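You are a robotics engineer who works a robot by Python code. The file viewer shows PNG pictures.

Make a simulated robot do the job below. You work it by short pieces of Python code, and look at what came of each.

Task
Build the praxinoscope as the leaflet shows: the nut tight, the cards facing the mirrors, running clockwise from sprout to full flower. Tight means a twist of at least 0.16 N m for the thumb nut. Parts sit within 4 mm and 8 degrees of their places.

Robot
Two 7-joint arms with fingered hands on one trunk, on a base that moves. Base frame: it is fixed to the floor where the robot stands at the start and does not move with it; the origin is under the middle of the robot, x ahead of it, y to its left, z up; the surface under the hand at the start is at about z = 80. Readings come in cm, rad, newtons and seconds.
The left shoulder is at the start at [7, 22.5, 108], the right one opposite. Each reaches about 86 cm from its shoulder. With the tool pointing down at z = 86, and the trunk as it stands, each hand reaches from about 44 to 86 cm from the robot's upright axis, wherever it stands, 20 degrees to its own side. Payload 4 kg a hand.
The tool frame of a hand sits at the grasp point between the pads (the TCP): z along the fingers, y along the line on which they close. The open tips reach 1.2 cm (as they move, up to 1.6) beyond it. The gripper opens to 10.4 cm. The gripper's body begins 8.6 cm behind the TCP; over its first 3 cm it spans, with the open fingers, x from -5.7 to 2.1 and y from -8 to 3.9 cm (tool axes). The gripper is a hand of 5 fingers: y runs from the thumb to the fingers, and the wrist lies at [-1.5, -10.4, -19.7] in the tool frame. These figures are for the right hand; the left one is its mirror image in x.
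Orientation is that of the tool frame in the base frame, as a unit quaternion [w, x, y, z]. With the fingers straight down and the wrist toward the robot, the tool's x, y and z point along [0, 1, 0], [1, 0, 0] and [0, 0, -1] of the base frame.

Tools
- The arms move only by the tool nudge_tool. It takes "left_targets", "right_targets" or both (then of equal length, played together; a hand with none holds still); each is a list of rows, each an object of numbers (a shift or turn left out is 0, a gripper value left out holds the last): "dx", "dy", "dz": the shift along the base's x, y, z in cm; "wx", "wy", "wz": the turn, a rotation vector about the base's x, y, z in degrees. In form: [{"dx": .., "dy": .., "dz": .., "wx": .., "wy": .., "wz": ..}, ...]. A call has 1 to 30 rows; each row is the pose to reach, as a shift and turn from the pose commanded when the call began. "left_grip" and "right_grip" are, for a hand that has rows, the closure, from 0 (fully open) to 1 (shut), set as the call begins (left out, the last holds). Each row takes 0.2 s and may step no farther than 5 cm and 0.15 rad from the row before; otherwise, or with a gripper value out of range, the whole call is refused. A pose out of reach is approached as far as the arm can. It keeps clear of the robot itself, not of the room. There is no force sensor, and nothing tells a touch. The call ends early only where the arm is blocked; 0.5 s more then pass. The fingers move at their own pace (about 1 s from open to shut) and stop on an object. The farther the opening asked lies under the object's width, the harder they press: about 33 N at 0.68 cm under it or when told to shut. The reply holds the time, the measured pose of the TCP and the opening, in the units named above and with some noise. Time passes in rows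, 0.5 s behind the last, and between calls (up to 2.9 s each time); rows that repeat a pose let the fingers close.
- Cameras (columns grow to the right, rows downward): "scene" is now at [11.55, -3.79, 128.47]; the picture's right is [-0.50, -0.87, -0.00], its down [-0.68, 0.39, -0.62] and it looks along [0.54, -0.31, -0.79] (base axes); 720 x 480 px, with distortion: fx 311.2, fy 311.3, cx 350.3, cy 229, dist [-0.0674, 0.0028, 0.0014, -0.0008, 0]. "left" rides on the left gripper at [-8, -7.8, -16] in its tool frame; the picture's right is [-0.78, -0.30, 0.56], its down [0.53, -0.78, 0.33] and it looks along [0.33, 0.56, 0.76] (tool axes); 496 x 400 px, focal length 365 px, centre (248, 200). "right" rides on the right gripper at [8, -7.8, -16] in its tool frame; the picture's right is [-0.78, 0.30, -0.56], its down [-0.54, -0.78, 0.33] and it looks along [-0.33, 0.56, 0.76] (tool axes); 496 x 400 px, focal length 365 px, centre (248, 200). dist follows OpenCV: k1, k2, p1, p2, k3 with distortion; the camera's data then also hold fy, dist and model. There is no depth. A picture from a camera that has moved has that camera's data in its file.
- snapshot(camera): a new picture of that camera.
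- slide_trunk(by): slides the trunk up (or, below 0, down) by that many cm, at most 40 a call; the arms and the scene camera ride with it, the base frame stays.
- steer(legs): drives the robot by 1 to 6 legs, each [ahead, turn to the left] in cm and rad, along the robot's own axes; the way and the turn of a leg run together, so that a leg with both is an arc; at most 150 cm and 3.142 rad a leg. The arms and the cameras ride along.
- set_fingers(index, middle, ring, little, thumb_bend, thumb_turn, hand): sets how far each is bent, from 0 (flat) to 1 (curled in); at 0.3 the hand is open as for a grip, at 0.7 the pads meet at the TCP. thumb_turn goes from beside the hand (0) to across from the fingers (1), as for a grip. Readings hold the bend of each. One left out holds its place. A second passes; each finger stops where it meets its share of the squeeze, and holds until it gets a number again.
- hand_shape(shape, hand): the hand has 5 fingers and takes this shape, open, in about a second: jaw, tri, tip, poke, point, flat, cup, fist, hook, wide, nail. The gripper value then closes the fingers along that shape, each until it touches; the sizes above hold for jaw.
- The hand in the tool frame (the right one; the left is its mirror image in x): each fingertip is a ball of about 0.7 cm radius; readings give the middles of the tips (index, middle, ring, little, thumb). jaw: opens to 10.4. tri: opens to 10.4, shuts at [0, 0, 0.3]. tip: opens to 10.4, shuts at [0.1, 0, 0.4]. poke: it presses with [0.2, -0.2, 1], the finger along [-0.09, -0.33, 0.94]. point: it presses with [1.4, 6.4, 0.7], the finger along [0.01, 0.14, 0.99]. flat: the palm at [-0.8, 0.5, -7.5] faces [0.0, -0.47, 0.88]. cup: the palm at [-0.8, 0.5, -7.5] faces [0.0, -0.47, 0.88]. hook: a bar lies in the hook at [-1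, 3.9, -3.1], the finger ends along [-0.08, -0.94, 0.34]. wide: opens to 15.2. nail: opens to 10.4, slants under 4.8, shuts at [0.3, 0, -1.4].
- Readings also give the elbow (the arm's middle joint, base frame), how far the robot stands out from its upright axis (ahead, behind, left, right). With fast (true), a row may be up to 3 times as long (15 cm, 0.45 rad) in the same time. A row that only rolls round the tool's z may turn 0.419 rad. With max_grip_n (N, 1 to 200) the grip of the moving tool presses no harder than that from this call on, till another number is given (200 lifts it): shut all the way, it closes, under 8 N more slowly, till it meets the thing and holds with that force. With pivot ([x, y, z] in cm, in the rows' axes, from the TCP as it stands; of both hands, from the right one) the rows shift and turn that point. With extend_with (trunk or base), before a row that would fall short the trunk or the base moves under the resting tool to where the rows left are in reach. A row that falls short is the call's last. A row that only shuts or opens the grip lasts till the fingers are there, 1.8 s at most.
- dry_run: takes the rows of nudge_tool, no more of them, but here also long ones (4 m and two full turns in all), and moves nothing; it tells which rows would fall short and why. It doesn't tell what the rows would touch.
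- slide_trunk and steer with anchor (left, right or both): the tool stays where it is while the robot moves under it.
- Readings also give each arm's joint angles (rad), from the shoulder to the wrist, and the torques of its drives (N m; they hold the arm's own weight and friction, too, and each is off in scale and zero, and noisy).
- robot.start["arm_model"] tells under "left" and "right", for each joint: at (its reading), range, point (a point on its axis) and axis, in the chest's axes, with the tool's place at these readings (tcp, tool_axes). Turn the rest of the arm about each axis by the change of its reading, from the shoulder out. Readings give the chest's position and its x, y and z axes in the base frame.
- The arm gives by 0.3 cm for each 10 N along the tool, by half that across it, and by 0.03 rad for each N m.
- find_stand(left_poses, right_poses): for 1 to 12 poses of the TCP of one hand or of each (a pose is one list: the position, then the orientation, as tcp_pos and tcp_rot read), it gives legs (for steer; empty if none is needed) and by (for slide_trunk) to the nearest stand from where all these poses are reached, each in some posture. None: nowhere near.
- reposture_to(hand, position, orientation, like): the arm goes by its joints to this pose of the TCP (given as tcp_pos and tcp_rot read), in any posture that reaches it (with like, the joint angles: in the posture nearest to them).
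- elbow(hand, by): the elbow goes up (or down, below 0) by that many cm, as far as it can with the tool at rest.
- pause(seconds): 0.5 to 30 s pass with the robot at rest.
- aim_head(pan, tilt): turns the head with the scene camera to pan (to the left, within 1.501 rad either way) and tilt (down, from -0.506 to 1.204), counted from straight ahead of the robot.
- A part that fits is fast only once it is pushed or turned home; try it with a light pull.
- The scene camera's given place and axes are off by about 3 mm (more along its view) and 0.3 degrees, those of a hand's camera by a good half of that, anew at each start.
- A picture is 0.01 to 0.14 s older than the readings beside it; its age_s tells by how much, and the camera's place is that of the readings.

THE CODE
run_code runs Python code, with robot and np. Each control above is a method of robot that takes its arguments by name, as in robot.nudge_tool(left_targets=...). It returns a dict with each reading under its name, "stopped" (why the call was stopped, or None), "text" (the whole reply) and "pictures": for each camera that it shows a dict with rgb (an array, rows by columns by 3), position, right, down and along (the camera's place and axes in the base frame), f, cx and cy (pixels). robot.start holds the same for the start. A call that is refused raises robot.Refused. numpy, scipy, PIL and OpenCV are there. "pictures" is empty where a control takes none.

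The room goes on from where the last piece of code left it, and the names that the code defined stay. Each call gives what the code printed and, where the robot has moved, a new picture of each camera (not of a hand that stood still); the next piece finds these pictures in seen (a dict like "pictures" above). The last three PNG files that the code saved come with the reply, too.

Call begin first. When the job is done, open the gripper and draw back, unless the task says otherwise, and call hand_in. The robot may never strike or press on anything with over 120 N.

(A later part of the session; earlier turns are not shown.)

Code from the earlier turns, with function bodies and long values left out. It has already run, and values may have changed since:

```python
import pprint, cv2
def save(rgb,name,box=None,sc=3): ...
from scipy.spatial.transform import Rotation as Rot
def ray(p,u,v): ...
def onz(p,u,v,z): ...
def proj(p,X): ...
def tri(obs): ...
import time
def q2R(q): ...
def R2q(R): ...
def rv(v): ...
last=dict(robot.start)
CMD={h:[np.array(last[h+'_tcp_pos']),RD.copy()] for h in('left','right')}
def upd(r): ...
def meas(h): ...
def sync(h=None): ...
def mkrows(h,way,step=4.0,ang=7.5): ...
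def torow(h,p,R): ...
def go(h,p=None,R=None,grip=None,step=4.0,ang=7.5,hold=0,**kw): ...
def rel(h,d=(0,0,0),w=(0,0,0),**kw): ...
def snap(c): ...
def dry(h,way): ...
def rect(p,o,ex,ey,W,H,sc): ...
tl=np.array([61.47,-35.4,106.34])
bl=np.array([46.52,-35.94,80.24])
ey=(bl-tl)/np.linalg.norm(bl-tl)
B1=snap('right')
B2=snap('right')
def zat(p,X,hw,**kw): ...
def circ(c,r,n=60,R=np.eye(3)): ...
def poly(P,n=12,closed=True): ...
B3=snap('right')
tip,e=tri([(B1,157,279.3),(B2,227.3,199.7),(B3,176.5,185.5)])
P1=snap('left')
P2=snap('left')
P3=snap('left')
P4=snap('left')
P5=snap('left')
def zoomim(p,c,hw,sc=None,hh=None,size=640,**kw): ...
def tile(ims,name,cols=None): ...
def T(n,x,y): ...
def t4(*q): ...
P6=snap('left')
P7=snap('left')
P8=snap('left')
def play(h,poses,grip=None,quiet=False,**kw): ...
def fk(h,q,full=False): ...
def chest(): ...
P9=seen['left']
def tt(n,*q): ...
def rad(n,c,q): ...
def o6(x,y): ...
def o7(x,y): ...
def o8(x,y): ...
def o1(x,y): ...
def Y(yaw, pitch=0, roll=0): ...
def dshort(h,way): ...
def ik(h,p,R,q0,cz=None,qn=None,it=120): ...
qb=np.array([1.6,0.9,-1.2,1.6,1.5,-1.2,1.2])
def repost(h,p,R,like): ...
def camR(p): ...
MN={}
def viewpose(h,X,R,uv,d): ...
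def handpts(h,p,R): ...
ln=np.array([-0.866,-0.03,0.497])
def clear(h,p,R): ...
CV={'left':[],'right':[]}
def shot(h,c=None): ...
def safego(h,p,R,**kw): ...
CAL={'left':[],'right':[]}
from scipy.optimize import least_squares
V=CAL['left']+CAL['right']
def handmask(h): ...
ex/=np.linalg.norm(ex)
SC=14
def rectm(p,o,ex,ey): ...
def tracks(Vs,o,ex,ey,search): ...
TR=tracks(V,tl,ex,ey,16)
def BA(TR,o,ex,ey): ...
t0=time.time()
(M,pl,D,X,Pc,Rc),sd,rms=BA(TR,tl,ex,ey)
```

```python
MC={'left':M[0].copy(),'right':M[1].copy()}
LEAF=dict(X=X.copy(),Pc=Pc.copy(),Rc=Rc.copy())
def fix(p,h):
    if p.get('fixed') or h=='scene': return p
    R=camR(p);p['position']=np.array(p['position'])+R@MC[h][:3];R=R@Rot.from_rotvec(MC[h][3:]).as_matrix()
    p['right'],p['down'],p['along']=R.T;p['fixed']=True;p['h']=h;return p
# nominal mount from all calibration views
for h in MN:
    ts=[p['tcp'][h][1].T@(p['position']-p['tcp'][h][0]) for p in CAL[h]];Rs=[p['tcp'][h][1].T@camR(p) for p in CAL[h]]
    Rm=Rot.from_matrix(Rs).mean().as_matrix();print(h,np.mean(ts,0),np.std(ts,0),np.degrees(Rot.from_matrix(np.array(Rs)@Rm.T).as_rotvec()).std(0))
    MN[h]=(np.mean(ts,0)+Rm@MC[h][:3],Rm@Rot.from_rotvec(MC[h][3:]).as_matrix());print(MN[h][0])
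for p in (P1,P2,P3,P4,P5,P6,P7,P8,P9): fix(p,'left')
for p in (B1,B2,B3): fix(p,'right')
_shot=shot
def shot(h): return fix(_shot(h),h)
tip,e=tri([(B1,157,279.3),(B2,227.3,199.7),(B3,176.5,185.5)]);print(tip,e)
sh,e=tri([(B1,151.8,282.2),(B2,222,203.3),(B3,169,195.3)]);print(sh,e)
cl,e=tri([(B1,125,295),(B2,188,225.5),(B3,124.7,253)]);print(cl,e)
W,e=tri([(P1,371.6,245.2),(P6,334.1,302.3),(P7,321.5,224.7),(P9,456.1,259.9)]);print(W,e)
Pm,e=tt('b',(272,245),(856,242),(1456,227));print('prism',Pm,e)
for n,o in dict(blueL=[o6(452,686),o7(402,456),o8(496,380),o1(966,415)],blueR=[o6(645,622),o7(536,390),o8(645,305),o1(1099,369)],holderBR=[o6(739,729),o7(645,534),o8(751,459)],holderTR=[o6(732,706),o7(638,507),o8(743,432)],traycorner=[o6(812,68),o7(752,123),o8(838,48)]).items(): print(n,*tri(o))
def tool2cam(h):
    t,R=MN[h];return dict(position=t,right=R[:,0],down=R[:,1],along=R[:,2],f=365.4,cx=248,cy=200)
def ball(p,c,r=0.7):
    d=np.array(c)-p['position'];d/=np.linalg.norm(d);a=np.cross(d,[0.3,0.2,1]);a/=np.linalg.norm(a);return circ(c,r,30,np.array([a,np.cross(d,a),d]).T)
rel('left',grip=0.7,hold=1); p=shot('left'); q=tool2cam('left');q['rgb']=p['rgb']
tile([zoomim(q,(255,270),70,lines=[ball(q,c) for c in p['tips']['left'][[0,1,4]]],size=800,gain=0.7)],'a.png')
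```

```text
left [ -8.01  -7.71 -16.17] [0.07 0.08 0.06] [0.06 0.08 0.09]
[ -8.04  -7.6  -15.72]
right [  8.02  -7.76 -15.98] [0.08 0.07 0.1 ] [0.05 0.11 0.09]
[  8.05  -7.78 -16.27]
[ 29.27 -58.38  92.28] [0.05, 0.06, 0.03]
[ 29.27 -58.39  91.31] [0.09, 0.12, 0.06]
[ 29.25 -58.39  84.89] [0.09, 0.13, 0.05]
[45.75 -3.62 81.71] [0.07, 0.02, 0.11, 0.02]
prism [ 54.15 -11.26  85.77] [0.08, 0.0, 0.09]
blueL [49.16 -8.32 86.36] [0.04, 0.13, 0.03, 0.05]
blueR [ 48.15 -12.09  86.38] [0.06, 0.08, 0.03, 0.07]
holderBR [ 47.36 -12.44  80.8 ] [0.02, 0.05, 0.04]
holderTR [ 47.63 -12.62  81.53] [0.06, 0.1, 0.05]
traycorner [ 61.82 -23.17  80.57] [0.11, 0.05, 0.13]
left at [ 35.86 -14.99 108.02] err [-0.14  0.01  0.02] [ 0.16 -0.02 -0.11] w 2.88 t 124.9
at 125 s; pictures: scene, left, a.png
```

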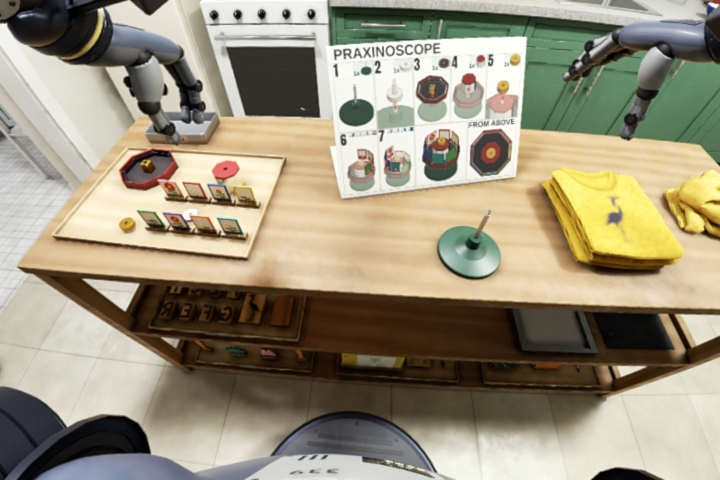

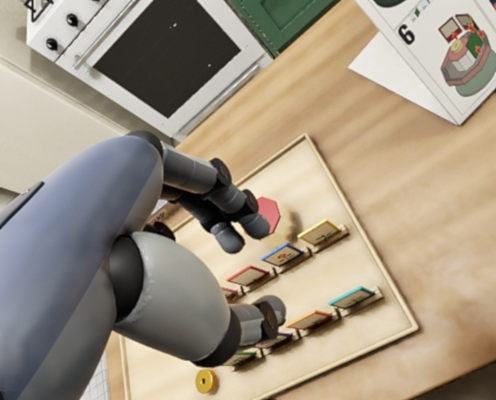

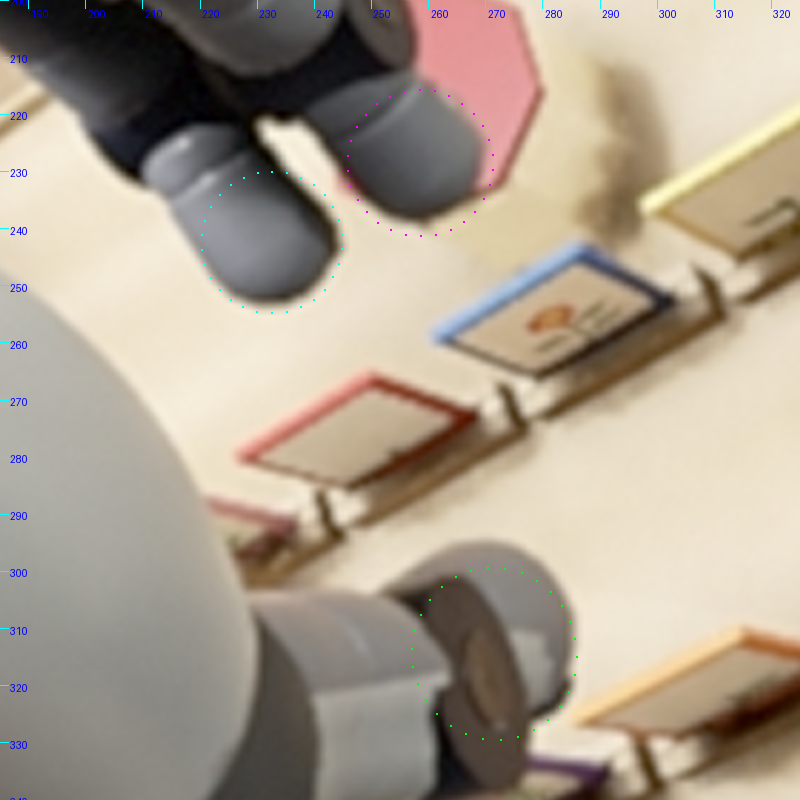

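```python
SP=np.array([29.27,-58.38,92.28])
def azel(d): d=np.array(d)/np.linalg.norm(d); return round(np.degrees(np.arctan2(d[1],d[0])),1),round(np.degrees(np.arcsin(d[2])),1)
qr=np.array([1.2,1.0,-1.0,1.7,1.3,-1.0,0.3])
res=[]
for yw in(30,50,70,90,110):
  for pt in(30,45,60):
    for ro in(-20,0,20):
        R=Y(yw,pt,ro);p=viewpose('right',SP,R,(110,200),24);c=p+R@MN['right'][0]
        cl_=clear('right',p,R)
        if cl_[0]<3 or cl_[1]<84: continue
        q,e,el=ik('right',p,R,qr,None,qr,it=50)
        if e<.1: print((yw,pt,ro),p,'cam',c,azel(SP-c),cl_,q,np.round(el))
```

```text
(30, 30, -20) [ 26.71 -65.41  97.79] cam [  8.88 -60.54 104.75] (np.float64(6.0), np.float64(-31.3)) (np.float64(22.1), np.float64(92.8)) [ 1.14  1.63 -1.17  2.41  0.82 -0.45  0.49] [-20. -84. 110.]
(30, 30, 0) [ 28.78 -66.89  95.97] cam [ 11.87 -67.35 106.16] (np.float64(27.3), np.float64(-35.3)) (np.float64(17.8), np.float64(91.6)) [ 1.03  1.54 -1.08  2.09  2.05 -0.43 -0.56] [-17. -85. 109.]
(30, 30, 20) [ 30.71 -67.46  93.57] cam [ 16.06 -73.61 105.3 ] (np.float64(49.1), np.float64(-32.9)) (np.float64(13.7), np.float64(87.6)) [ 0.43  1.11 -0.25  1.74  2.09 -0.99 -0.63] [-11. -83.  96.]
(30, 45, -20) [ 25.64 -66.02  96.12] cam [  6.64 -61.83  99.48] (np.float64(8.7), np.float64(-17.4)) (np.float64(23.9), np.float64(90.0)) [ 2.3   1.86 -2.5   2.41  0.31 -0.19  0.74] [-24. -82. 103.]
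(30, 45, 20) [ 30.52 -67.57  92.67] cam [ 13.7  -74.97  99.92] (np.float64(46.8), np.float64(-18.6)) (np.float64(14.8), np.float64(85.7)) [ 0.22  0.72  0.18  1.71  1.96 -1.19 -0.79] [-10. -75.  86.]
(30, 60, -20) [ 24.99 -66.4   94.18] cam [  5.65 -62.4   93.71] (np.float64(9.7), np.float64(-3.4)) (np.float64(24.7), np.float64(87.2)) [ 0.71  1.68 -1.37  2.31 -1.56 -0.72  2.6 ] [-20. -84. 111.]
(30, 60, 0) [ 27.73 -67.5   93.13] cam [  8.13 -69.52  94.53] (np.float64(27.8), np.float64(-5.4)) (np.float64(19.9), np.float64(86.7)) [-0.02  0.39  0.49  2.    1.81 -1.07 -1.  ] [-14. -66.  79.]
(30, 60, 20) [ 30.54 -67.56  91.75] cam [ 12.63 -75.59  94.03] (np.float64(46.0), np.float64(-4.2)) (np.float64(15.4), np.float64(84.2)) [ 0.19  0.5   0.32  1.63  2.04 -1.28 -1.03] [ -9. -70.  82.]
(50, 30, -20) [ 29.27 -65.86  97.79] cam [ 10.85 -67.38 104.75] (np.float64(26.0), np.float64(-31.3)) (np.float64(19.6), np.float64(92.8)) [ 1.01  1.53 -1.01  2.11  2.11 -0.44 -0.92] [-17. -85. 109.]
(50, 30, 0) [ 31.72 -66.54  95.97] cam [ 15.99 -72.76 106.16] (np.float64(47.3), np.float64(-35.3)) (np.float64(15.1), np.float64(91.6)) [ 0.62  1.11 -0.37  1.75  2.06 -1.06 -0.85] [ -9. -83.  98.]
(50, 30, 20) [ 33.73 -66.42  93.57] cam [ 22.07 -77.21 105.3 ] (np.float64(69.1), np.float64(-32.9)) (np.float64(11.3), np.float64(87.6)) [ 0.81  0.87 -0.46  1.35  2.13 -1.43 -0.86] [ -1. -80.  96.]
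(50, 45, 0) [ 31.21 -67.15  94.63] cam [ 14.11 -75.01 100.63] (np.float64(47.6), np.float64(-20.4)) (np.float64(16.3), np.float64(89.0)) [ 0.32  0.76  0.12  1.71  1.98 -1.24 -0.97] [ -8. -77.  88.]
(50, 45, 20) [ 33.59 -66.59  92.67] cam [ 20.32 -79.29  99.92] (np.float64(66.8), np.float64(-18.6)) (np.float64(12.3), np.float64(85.7)) [ 0.62  0.75 -0.21  1.3   2.19 -1.47 -1.03] [ -2. -78.  91.]
(50, 60, -20) [ 27.99 -67.38  94.18] cam [  8.45 -70.24  93.71] (np.float64(29.7), np.float64(-3.4)) (np.float64(19.9), np.float64(87.2)) [ 0.03  0.38  0.5   1.97  1.85 -1.14 -1.17] [-13. -66.  79.]
(50, 60, 0) [ 30.94 -67.48  93.13] cam [ 13.21 -76.07  94.53] (np.float64(47.8), np.float64(-5.4)) (np.float64(15.3), np.float64(86.7)) [ 0.25  0.53  0.29  1.62  2.05 -1.33 -1.16] [ -7. -71.  83.]
(50, 60, 20) [ 33.6  -66.58  91.75] cam [ 19.52 -80.24  94.03] (np.float64(66.0), np.float64(-4.2)) (np.float64(11.3), np.float64(84.2)) [ 0.54  0.6  -0.02  1.2   2.24 -1.55 -1.19] [ -1. -74.  87.]
(70, 30, -20) [ 31.83 -65.41  97.79] cam [ 15.04 -73.14 104.75] (np.float64(46.0), np.float64(-31.3)) (np.float64(18.0), np.float64(92.8)) [ 0.57  1.01 -0.21  1.79  2.01 -1.16 -1.11] [ -7. -82.  95.]
(70, 30, 0) [ 34.37 -65.21  95.97] cam [ 21.71 -76.44 106.16] (np.float64(67.3), np.float64(-35.3)) (np.float64(13.7), np.float64(91.6)) [ 0.89  0.85 -0.48  1.39  2.09 -1.48 -1.09] [  1. -80.  97.]
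(70, 30, 20) [ 36.21 -64.41  93.57] cam [ 28.94 -78.54 105.3 ] (np.float64(89.1), np.float64(-32.9)) (np.float64(10.3), np.float64(87.6)) [ 1.08  0.61 -0.58  0.91  2.07 -1.82 -1.08] [  8. -76.  98.]
(70, 45, -20) [ 31.4  -66.56  96.12] cam [ 14.15 -75.57  99.48] (np.float64(48.7), np.float64(-17.4)) (np.float64(16.9), np.float64(90.0)) [ 0.37  0.72  0.14  1.7   2.   -1.32 -1.2 ] [ -7. -76.  87.]
(70, 45, 0) [ 34.09 -65.96  94.63] cam [ 20.71 -79.19 100.63] (np.float64(67.6), np.float64(-20.4)) (np.float64(12.7), np.float64(89.0)) [ 0.7   0.74 -0.24  1.3   2.17 -1.53 -1.21] [ -0. -78.  92.]
(70, 45, 20) [ 36.14 -64.62  92.67] cam [ 28.01 -81.1   99.92] (np.float64(86.8), np.float64(-18.6)) (np.float64(9.4), np.float64(85.7)) [ 0.99  0.55 -0.42  0.79  2.16 -1.87 -1.21] [  8. -74.  95.]
(70, 60, -20) [ 31.15 -67.27  94.18] cam [ 13.76 -76.64  93.71] (np.float64(49.7), np.float64(-3.4)) (np.float64(15.2), np.float64(87.2)) [ 0.3   0.52  0.29  1.59  2.08 -1.4  -1.31] [ -6. -71.  83.]
(70, 60, 0) [ 33.95 -66.36  93.13] cam [ 20.23 -80.5   94.53] (np.float64(67.8), np.float64(-5.4)) (np.float64(11.1), np.float64(86.7)) [ 0.6   0.6  -0.05  1.18  2.24 -1.61 -1.32] [  0. -74.  88.]
(70, 60, 20) [ 36.14 -64.6   91.75] cam [ 27.59 -82.26  94.03] (np.float64(86.0), np.float64(-4.2)) (np.float64(8.1), np.float64(84.2)) [ 0.96  0.46 -0.28  0.61  2.22 -1.96 -1.35] [  9. -72.  94.]
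(90, 30, -20) [ 34.07 -64.11  97.79] cam [ 20.94 -77.12 104.75] (np.float64(66.0), np.float64(-31.3)) (np.float64(14.2), np.float64(92.8)) [ 0.86  0.81 -0.39  1.44  2.1  -1.53 -1.36] [  1. -80.  96.]
(90, 30, 0) [ 36.4  -63.06  95.97] cam [ 28.34 -77.93 106.16] (np.float64(87.3), np.float64(-35.3)) (np.float64(10.4), np.float64(91.6)) [ 1.12  0.61 -0.57  1.01  2.06 -1.84 -1.31] [  9. -76.  99.]
(90, 45, -20) [ 34.07 -65.34  96.12] cam [ 20.94 -79.71  99.48] (np.float64(68.7), np.float64(-17.4)) (np.float64(12.6), np.float64(90.0)) [ 0.72  0.7  -0.19  1.3   2.18 -1.61 -1.42] [  1. -77.  92.]
(90, 45, 0) [ 36.4  -63.85  94.63] cam [ 28.34 -80.86 100.63] (np.float64(87.6), np.float64(-20.4)) (np.float64(9.1), np.float64(89.0)) [ 1.04  0.54 -0.42  0.83  2.14 -1.92 -1.4 ] [  9. -74.  96.]
(90, 60, -20) [ 34.07 -66.1   94.18] cam [ 20.94 -80.84  93.71] (np.float64(69.7), np.float64(-3.4)) (np.float64(11.0), np.float64(87.2)) [ 0.64  0.57 -0.04  1.15  2.25 -1.69 -1.46] [  2. -74.  88.]
(110, 30, -20) [ 35.74 -62.12  97.79] cam [ 27.85 -78.84 104.75] (np.float64(86.0), np.float64(-31.3)) (np.float64(11.1), np.float64(92.8)) [ 1.09  0.6  -0.5   1.08  2.1  -1.89 -1.56] [  9. -76.  98.]
(110, 45, -20) [ 36.17 -63.28  96.12] cam [ 28.74 -81.27  99.48] (np.float64(88.7), np.float64(-17.4)) (np.float64(9.4), np.float64(90.0)) [ 1.05  0.51 -0.38  0.83  2.16 -1.99 -1.6 ] [ 10. -74.  97.]
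at 125 s; pictures: none, as the robot has not moved
```

```python
upd(robot.hand_shape(shape='fist',hand='right'))
def fistpts(p,R):
    B=[[x,y,z] for x in(-5.8,-1.5,2.8) for y in(-5.2,0,4.1) for z in(-12.9,-7,-1.2)]
    return np.array(p)+np.array(B)@R.T
ROBS=Y(55,45,10);POBS=viewpose('right',SP,ROBS,(105,200),28);print(POBS,POBS+ROBS@MN['right'][0],np.linalg.norm(fistpts(POBS,ROBS)[:,:2]-SP[:2],axis=1).min(),clear('right',POBS,ROBS))
print(dshort('right',[(POBS+[0,0,10],ROBS),(POBS,ROBS)]))
print(dshort('left',[([30,-40,104],Y(-105)),(SP+[0,0,5],Y(-105))]))
go('right',POBS+[0,0,10],ROBS);go('right',POBS,ROBS);print(last['right_joint angles'],last['right_elbow'])
go('left',[30,-40,104],Y(-105),grip=0.58);go('left',SP+[0,0,4],Y(-105),hold=1);print(last['left_joint angles'],last['left_elbow'])
a=shot('right');b=shot('left')
tile([zat(a,SP+[0,0,5],110,size=900,lines=[ball(a,meas('left')[0]+meas('left')[1]@c) for c in a['tips']['left']],pts=[SP],gain=.7),zat(b,SP,70,size=900,pts=[SP])],'a.png')
```

```text
[ 31.75 -70.1   95.2 ] [ 17.34 -81.77 102.02] 8.950769464358522 (np.float64(15.8), np.float64(88.9))
every row is in reach
every row is in reach
right at [ 31.83 -70.14 105.17] err [ 0.08 -0.04 -0.03] [ 0.12 -0.2   0.03] w 9.6 t 129.0
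right at [ 31.84 -69.95  95.23] err [0.09 0.15 0.03] [ 0.13 -0.15 -0.07] w 9.6 t 130.1
[0.74, 1.07, -0.581, 1.353, 2.564, -1.29, -1.279] [-6.21, -83.0, 98.41]
left at [ 29.98 -39.93 103.99] err [-0.02  0.07 -0.01] [ 0.34 -0.04  0.3 ] w 4.23 t 133.0
left at [ 29.38 -58.53  96.26] err [ 0.11 -0.15 -0.02] [ 0.34 -0.04  0.3 ] w 4.23 t 134.6
[1.719, 0.007, -1.574, 1.293, 1.927, -1.004, -0.36] [30.21, -18.26, 114.66]
at 135 s; pictures: scene, right, left, a.png
```

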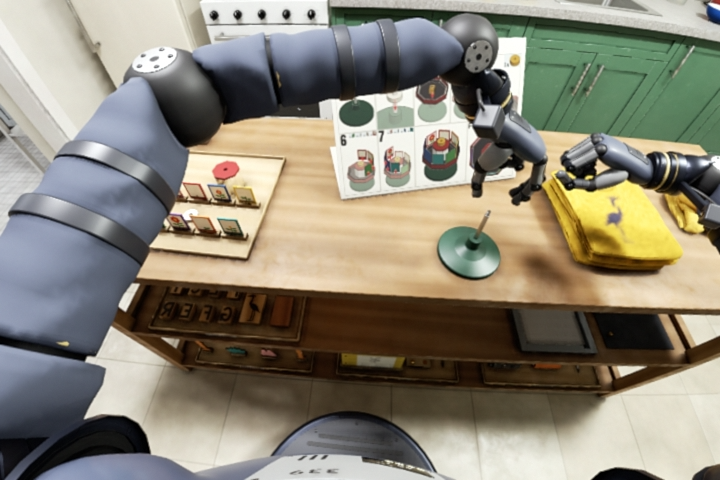

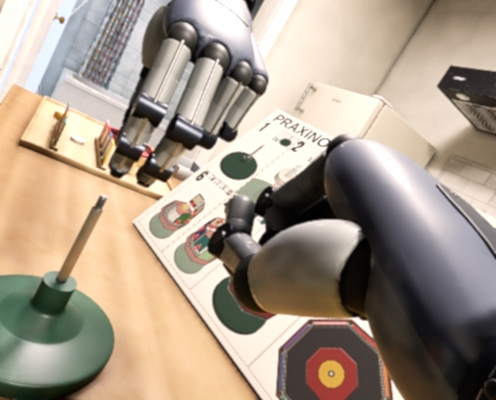

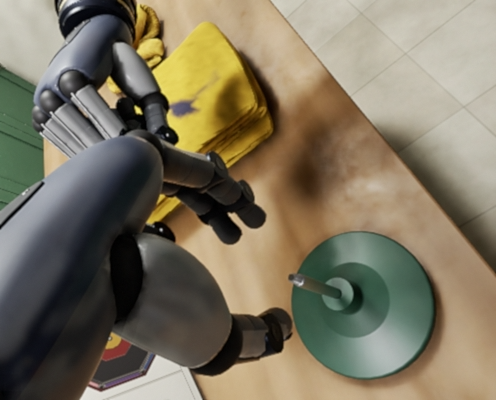

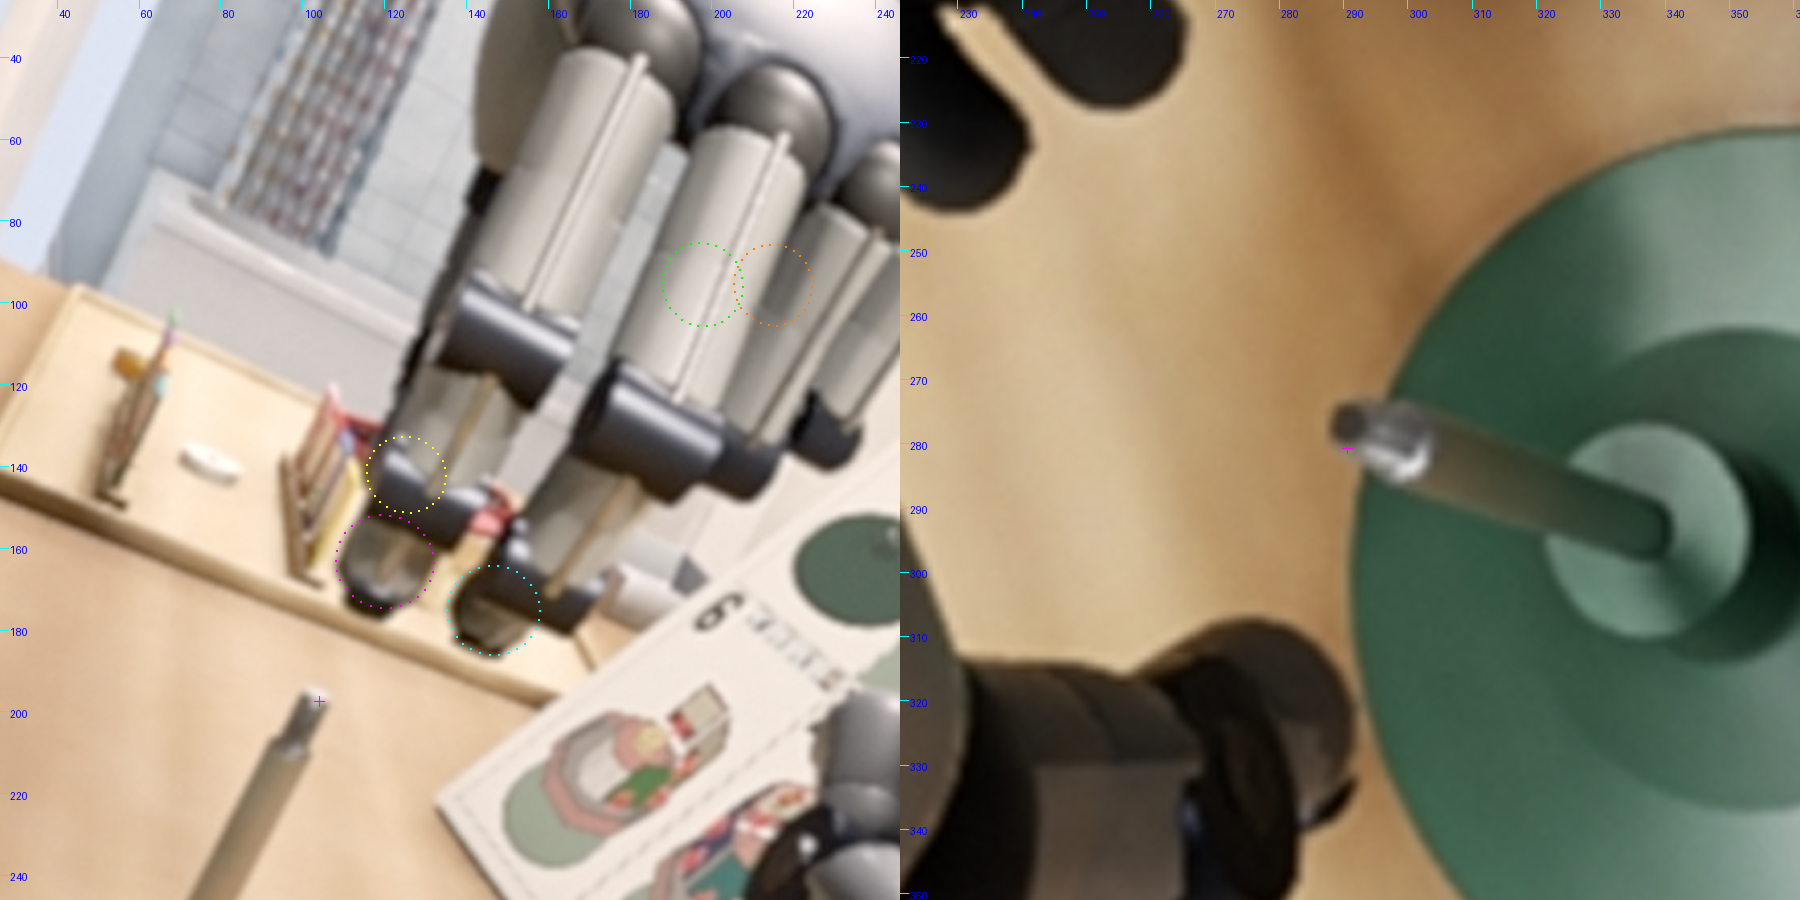

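```python
def intool(p,h='left'):
    t,R=p['tcp'][h];q=dict(p);q['position']=R.T@(p['position']-t)
    for k in('right','down','along'): q[k]=R.T@p[k]
    return q
HV=[a];LV=[b]
go('left',SP+[0,0,4],Y(-60),hold=1);HV.append(shot('right'));LV.append(shot('left'))
go('left',SP+[0,0,4],Y(-20),hold=1);HV.append(shot('right'));LV.append(shot('left'))
go('left',SP+[0,0,4],Y(-135),hold=1);HV.append(shot('right'));LV.append(shot('left'))
tile([zat(intool(p),[1,0,-3],85,size=700,gain=.7) for p in HV],'a.png',cols=2)
tile([zat(p,SP,25,size=400,pts=[SP]) for p in LV+HV],'b.png',cols=4)
```

```text
left at [ 29.38 -58.38  96.48] err [0.11 0.   0.2 ] [-0.03  0.11  0.27] w 4.23 t 136.3
left at [ 29.15 -58.43  96.28] err [-0.12 -0.05  0.  ] [0.15 0.38 0.21] w 4.23 t 138.0
left at [ 29.3  -58.3   96.35] err [0.03 0.08 0.07] [ 0.04  0.11 -0.03] w 4.23 t 141.8
at 142 s; pictures: scene, left, a.png, b.png
```

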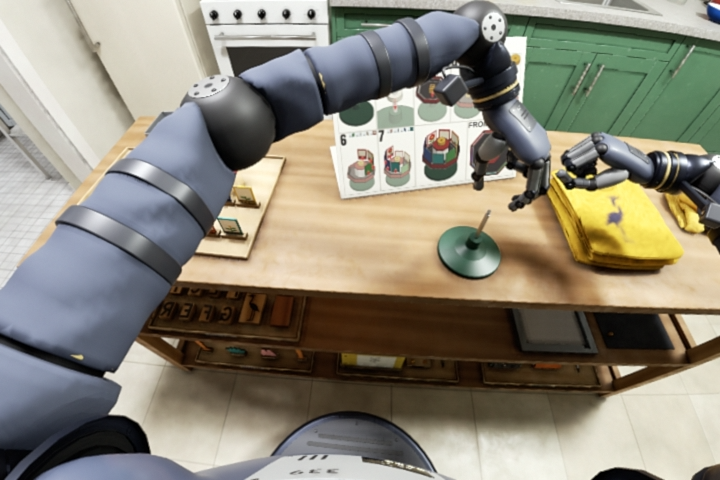

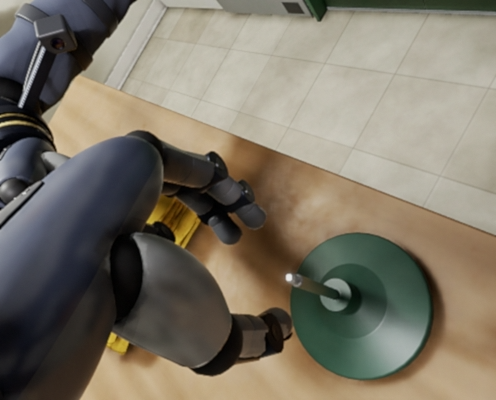

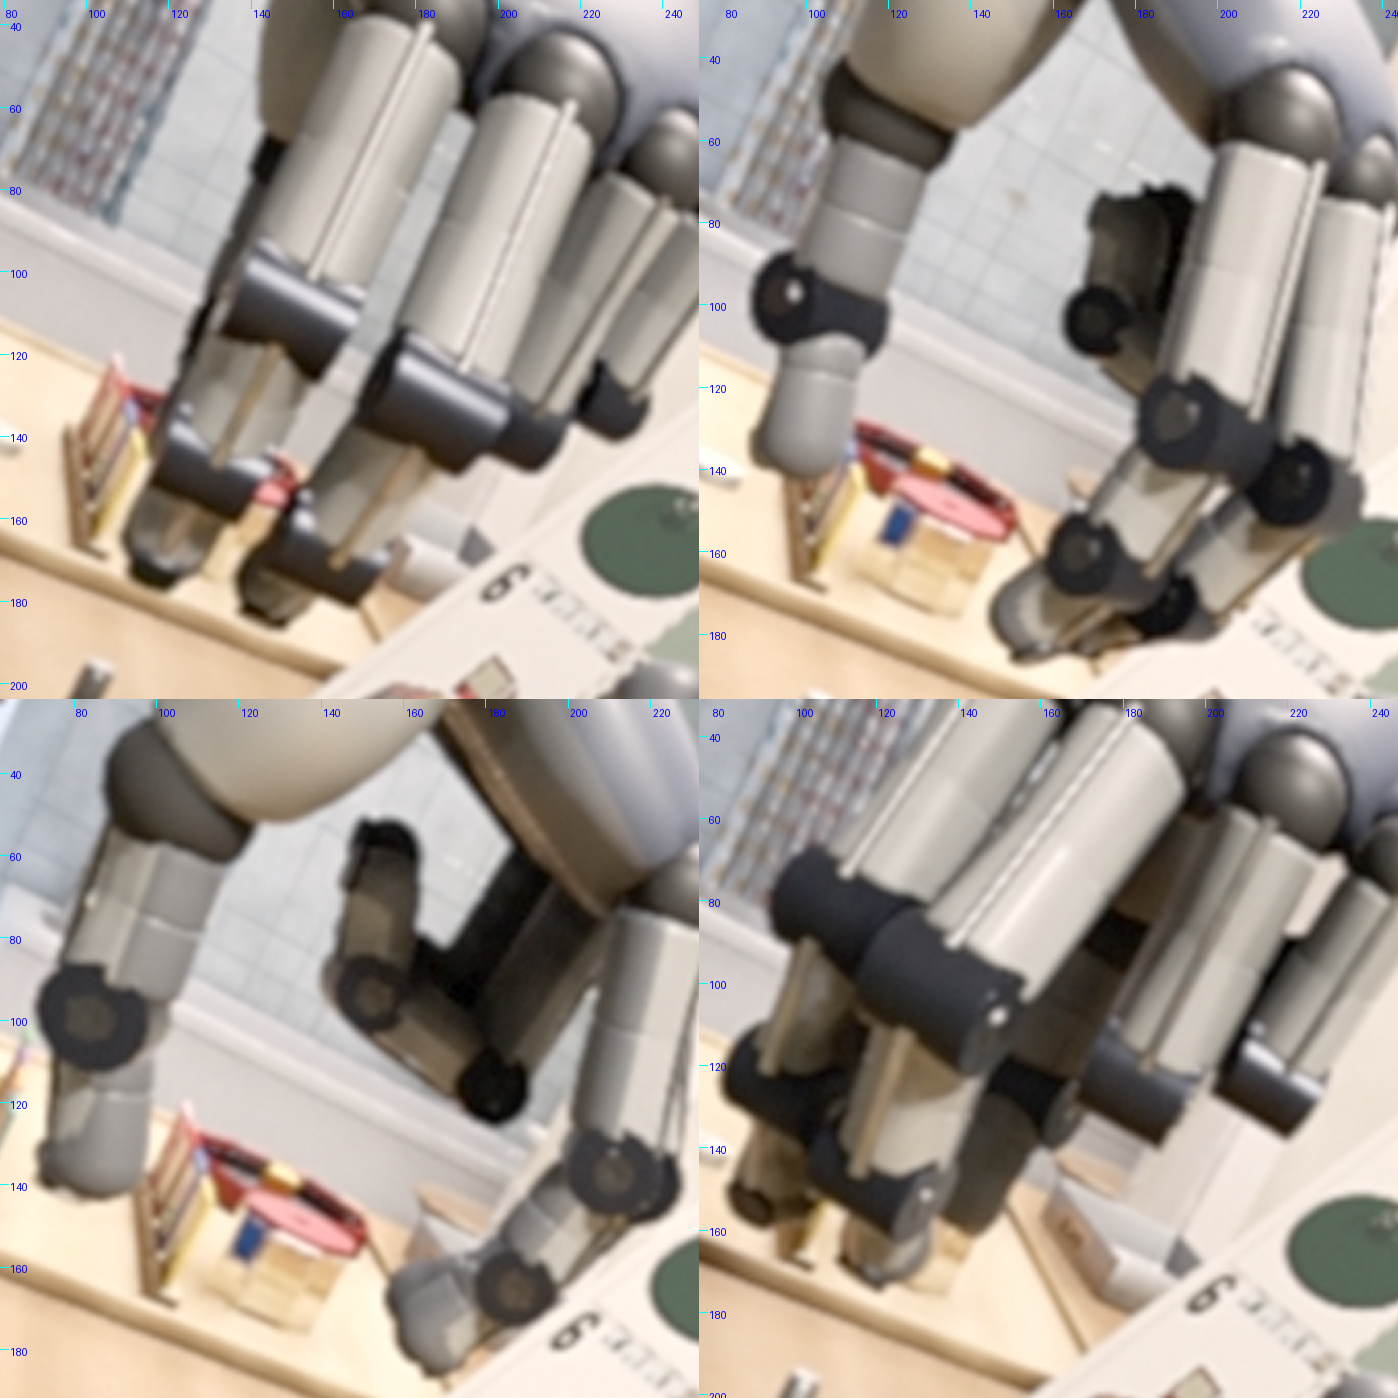

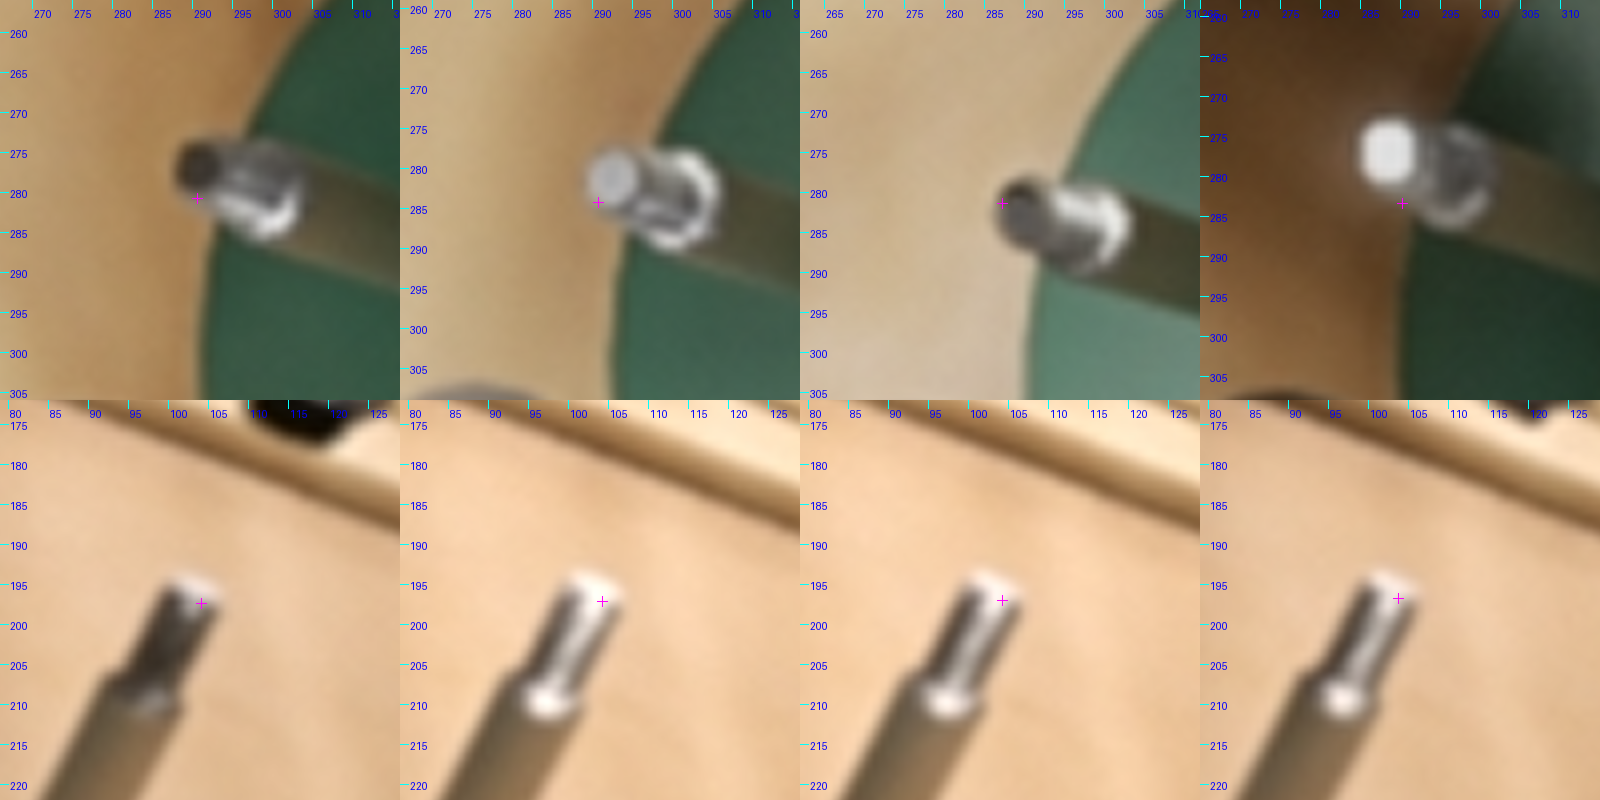

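```python
X,e=tt('b',(198,167),(611,179),(1025,213),(1388,152),(195,589),(995,587));print('tip',X,e);SP=X
for n,q in dict(littlePIP=[(612,402),(1268,1090)],ringPIP=[(530,432),(1138,1097),(494,1087)],ringDIP=[(1105,322),(376,995)],midPIP=[(432,402),(935,990),(1320,487)],idxPIP=[(292,310),(840,900),(1210,433),(632,1178)],idxDIP=[(218,472),(1110,562),(525,1290)],thIP=[(822,303),(92,1018)],thMCP=[(890,110),(182,792)]).items():
    X,e=tt('a',*q);print(n,X,e)
print(HV[2]['tips']['left'])
```

```text
tip [ 29.04 -58.52  92.46] [0.05, 0.05, 0.04, 0.09, 0.04, 0.03]
littlePIP [ 4.76  1.87 -4.42] [0.05, 0.05]
ringPIP [ 3.32  2.89 -3.45] [0.03, 0.08, 0.05]
ringDIP [ 2.03  0.06 -3.91] [0.07, 0.07]
midPIP [ 0.89  5.49 -3.47] [0.05, 0.04, 0.03]
idxPIP [-1.2   4.52 -3.6 ] [0.06, 0.17, 0.21, 0.18]
idxDIP [-1.01  3.99 -0.98] [0.1, 0.15, 0.11]
thIP [ 0.01 -3.72 -1.65] [0.04, 0.04]
thMCP [-0.27 -3.95 -5.2 ] [0.09, 0.09]
[[-0.88  2.84  0.4 ]
 [ 0.9   2.91  0.42]
 [ 2.49 -0.68 -5.52]
 [ 3.67 -0.83 -6.15]
 [-0.02 -2.93  0.27]]
at 142 s; pictures: none, as the robot has not moved
```

```python
go('left',[28,-50,106],Y(-100)); go('left',[42,-12,102],Y(-100))
TV=[]
for p,R in [([45,-2,96],Y(-105)),([45,2,94],Y(-60)),([42,1,95],Y(-15)),([36,2,94],Y(-15,20)),([44,-4,94],Y(30))]:
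    if safego('left',np.array(p,float),R,hold=1): TV.append(shot('left'))
tile([zat(p,W,130,size=640,pts=[W]) for p in TV],'a.png',cols=3)
```

```text
left at [ 28.11 -49.96 106.05] err [0.11 0.04 0.05] [0.13 0.22 0.02] w 4.23 t 143.3
left at [ 42.04 -11.91 102.05] err [0.04 0.09 0.05] [0.01 0.11 0.02] w 4.23 t 146.1
left at [45.01 -2.03 96.2 ] err [ 0.01 -0.03  0.2 ] [0.03 0.23 0.07] w 4.23 t 148.3
left at [44.89  2.03 94.  ] err [-0.11  0.03  0.  ] [0.02 0.36 0.27] w 4.23 t 150.0
left at [41.95  1.05 95.13] err [-0.05  0.05  0.13] [-0.16  0.02  0.05] w 4.23 t 151.8
left at [35.92  1.85 94.02] err [-0.08 -0.15  0.02] [-0.05  0.38  0.13] w 4.23 t 153.0
left at [44.07 -4.01 94.09] err [ 0.07 -0.01  0.09] [-0.34  0.33  0.41] w 4.23 t 154.9
at 155 s; pictures: scene, left, a.png
```

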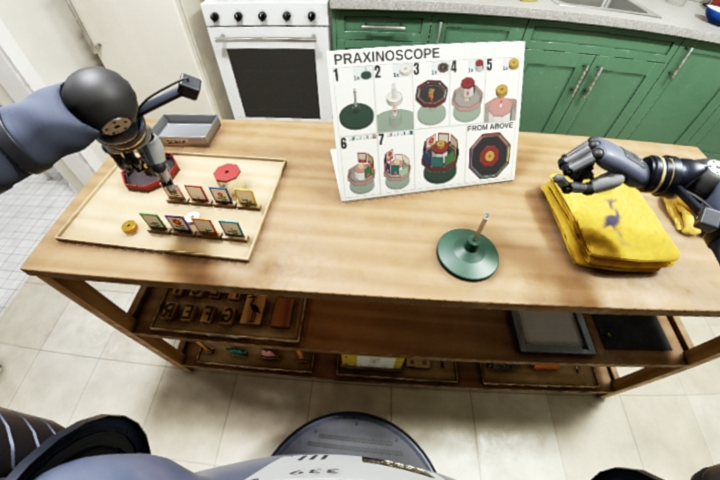

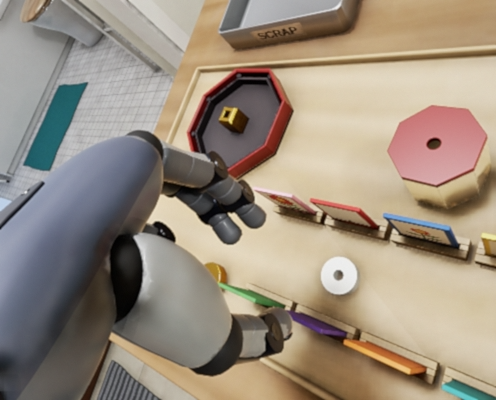

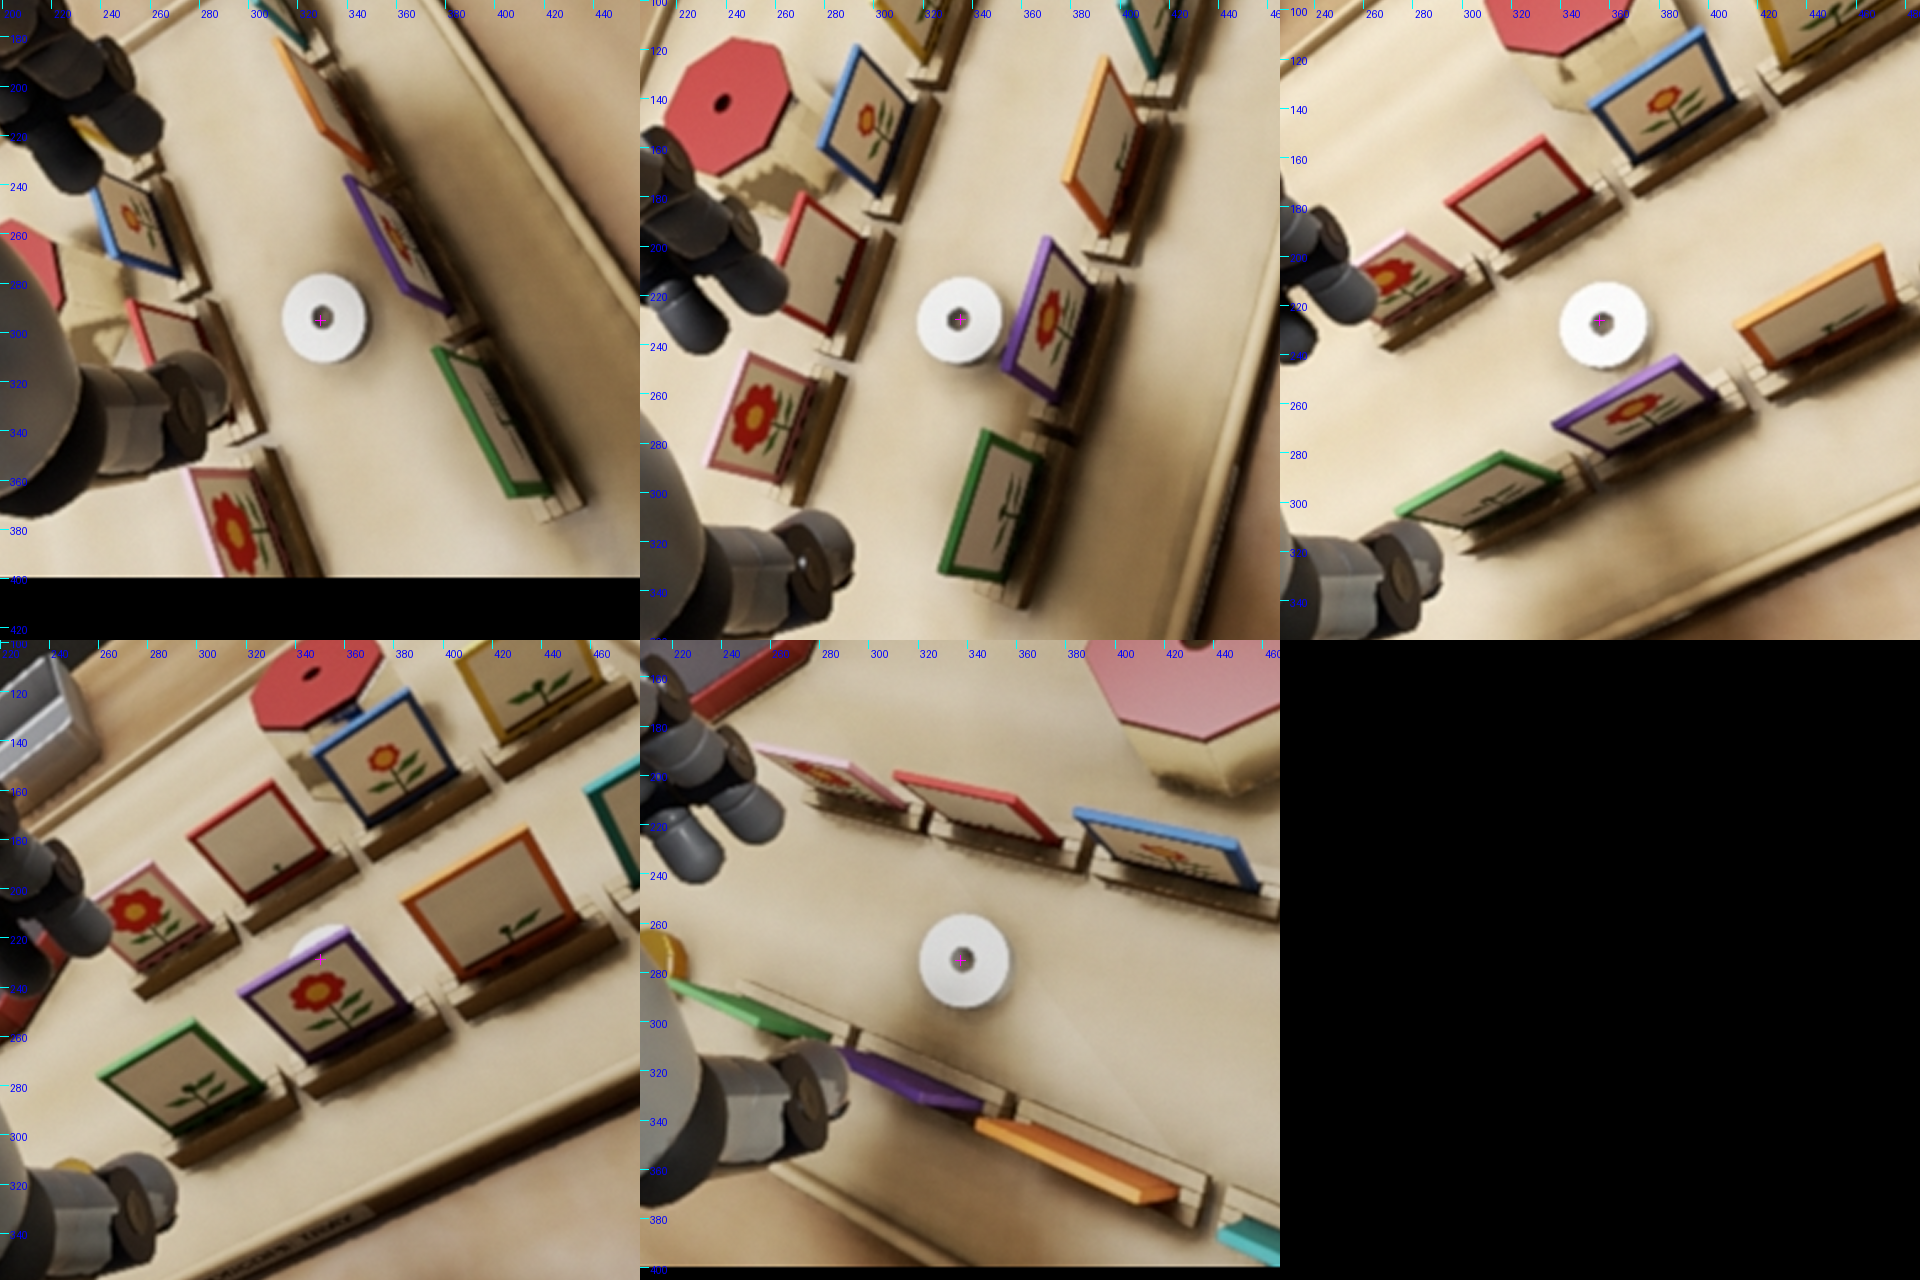

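```python
G={}
for n,q in dict(washer=[(322,317),(958,319),(1602,323),(962,959)],
 purpL=[(403,291),(1006,369),(1554,427),(240,992)],purpR=[(348,176),(1047,238),(1676,358),(346,930),(921,1098)],
 orL=[(327,131),(1067,180),(1737,325),(403,902),(978,1124)],orR=[(1104,58),(1881,247),(527,826),(1141,1197)],
 grL=[(512,494),(944,573),(1396,514),(99,1076),(670,984)],grR=[(437,348),(986,431),(1502,453),(194,1021),(759,1021)],
 redL=[(1446,203),(189,835),(894,775)],redR=[(132,300),(802,194),(1543,138),(272,782),(1017,799)],
 blueL=[(112,257),(821,148),(1590,105),(313,754),(1074,812)],blueR=[(858,46),(1702,30),(408,691),(1239,844)],
 pinkR=[(190,468),(748,352),(1405,233),(152,862),(850,764)],
 hblueFL=[(209,293),(901,220),(1644,195),(373,863)],hredFL=[(267,435),(853,358),(1511,277),(250,935)],hblueFR=[(942,104),(1768,116),(491,792)],prism=[(722,103),(311,674),(1197,640)]).items():
    X,e=tt('a',*q);G[n]=X;print(n,X,e,'u,v',np.round(X[:2]@rv([0,0,-15])[:2,:2],2))
```

```text
washer [45.74 -3.66 81.66] [0.1, 0.11, 0.09, 0.07] u,v [45.13  8.3 ]
purpL [42.33 -0.88 86.47] [0.02, 0.12, 0.12, 0.08] u,v [41.11 10.1 ]
purpR [41.36 -4.57 86.42] [0.14, 0.13, 0.07, 0.05, 0.08] u,v [41.13  6.3 ]
orL [40.89 -6.23 86.35] [0.17, 0.12, 0.03, 0.06, 0.1] u,v [41.11  4.57]
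orR [ 39.99 -10.    86.29] [0.09, 0.13, 0.06, 0.02] u,v [41.21  0.69]
grL [43.76  4.5  86.38] [0.08, 0.1, 0.12, 0.06, 0.07] u,v [41.1  15.67]
grR [42.83  0.8  86.35] [0.15, 0.12, 0.07, 0.03, 0.09] u,v [41.16 11.86]
redL [50.45 -3.09 86.47] [0.11, 0.09, 0.08] u,v [49.53 10.07]
redR [49.51 -6.75 86.38] [0.18, 0.16, 0.11, 0.03, 0.11] u,v [49.57  6.29]
blueL [49.07 -8.4  86.43] [0.07, 0.07, 0.1, 0.03, 0.06] u,v [49.57  4.59]
blueR [ 48.18 -12.16  86.26] [0.06, 0.12, 0.05, 0.05] u,v [49.69  0.72]
pinkR [50.92 -1.38 86.33] [0.19, 0.1, 0.11, 0.07, 0.14] u,v [49.55 11.85]
hblueFL [48.7  -7.82 80.68] [0.09, 0.11, 0.2, 0.09] u,v [49.07  5.05]
hredFL [50.01 -2.35 80.93] [0.13, 0.14, 0.17, 0.1] u,v [48.92 10.67]
hblueFR [ 47.29 -12.48  80.89] [0.09, 0.08, 0.01] u,v [48.9   0.19]
prism [ 54.14 -11.3   85.77] [0.09, 0.02, 0.07] u,v [55.22  3.09]
at 155 s; pictures: none, as the robot has not moved
```

```python
W=np.array([45.74,-3.64,81.68])
go('left',[45,-3,98],Y(-15))
upd(robot.hand_shape(shape='tip',hand='left'))
RW=Y(-105,0,16)
def tcp_for(X,R,off=(0,0,0.35)): return np.array(X,float)-R@np.array(off,float)
PW=tcp_for([45.74,-3.64,81.52],RW)
print(dshort('left',[(PW+[0,0,12],RW),(PW,RW)]))
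go('left',PW+[0,0,12],RW,grip=0.55)
go('left',PW+[0,0,6.5],RW,step=2,hold=1); a=shot('left'); print(a['tips']['left'])
go('left',PW+[0,0,3.5],RW,step=1,hold=1); b=shot('left'); print(b['tips']['left'],last['left_joint torques'])
upd(robot.aim_head(pan=0.6,tilt=0.75)); c=snap('scene')
tile([zat(p,W,110,lines=[circ(W,1.5)]) for p in (a,b)]+[zat(c,W+[0,0,4],50)],'a.png')
```

```text
left at [45.02 -3.03 98.  ] err [ 0.02 -0.03  0.  ] [ 0.   -0.    0.05] w 4.23 t 157.1
every row is in reach
left at [45.66 -3.7  93.69] err [ 0.01 -0.08 -0.17] [-0.1   0.13  0.13] w 4.42 t 161.2
left at [45.49 -3.69 88.42] err [-0.16 -0.07  0.06] [-0.    0.12  0.26] w 4.42 t 162.8
[[-0.06  3.03  0.34]
 [ 0.87 -0.42 -4.68]
 [ 2.49 -0.68 -5.52]
 [ 3.57 -0.75 -6.15]
 [-0.03 -3.23  0.26]]
left at [45.48 -3.62 85.35] err [-0.17 -0.   -0.01] [-0.    0.12  0.26] w 4.42 t 163.9
[[-0.06  3.03  0.34]
 [ 0.87 -0.42 -4.68]
 [ 2.49 -0.68 -5.52]
 [ 3.57 -0.75 -6.15]
 [-0.03 -3.23  0.26]] [8.77, 5.37, 7.97, 1.58, 0.51, 0.39, 0.15]
at 165 s; pictures: scene, left, a.png
```

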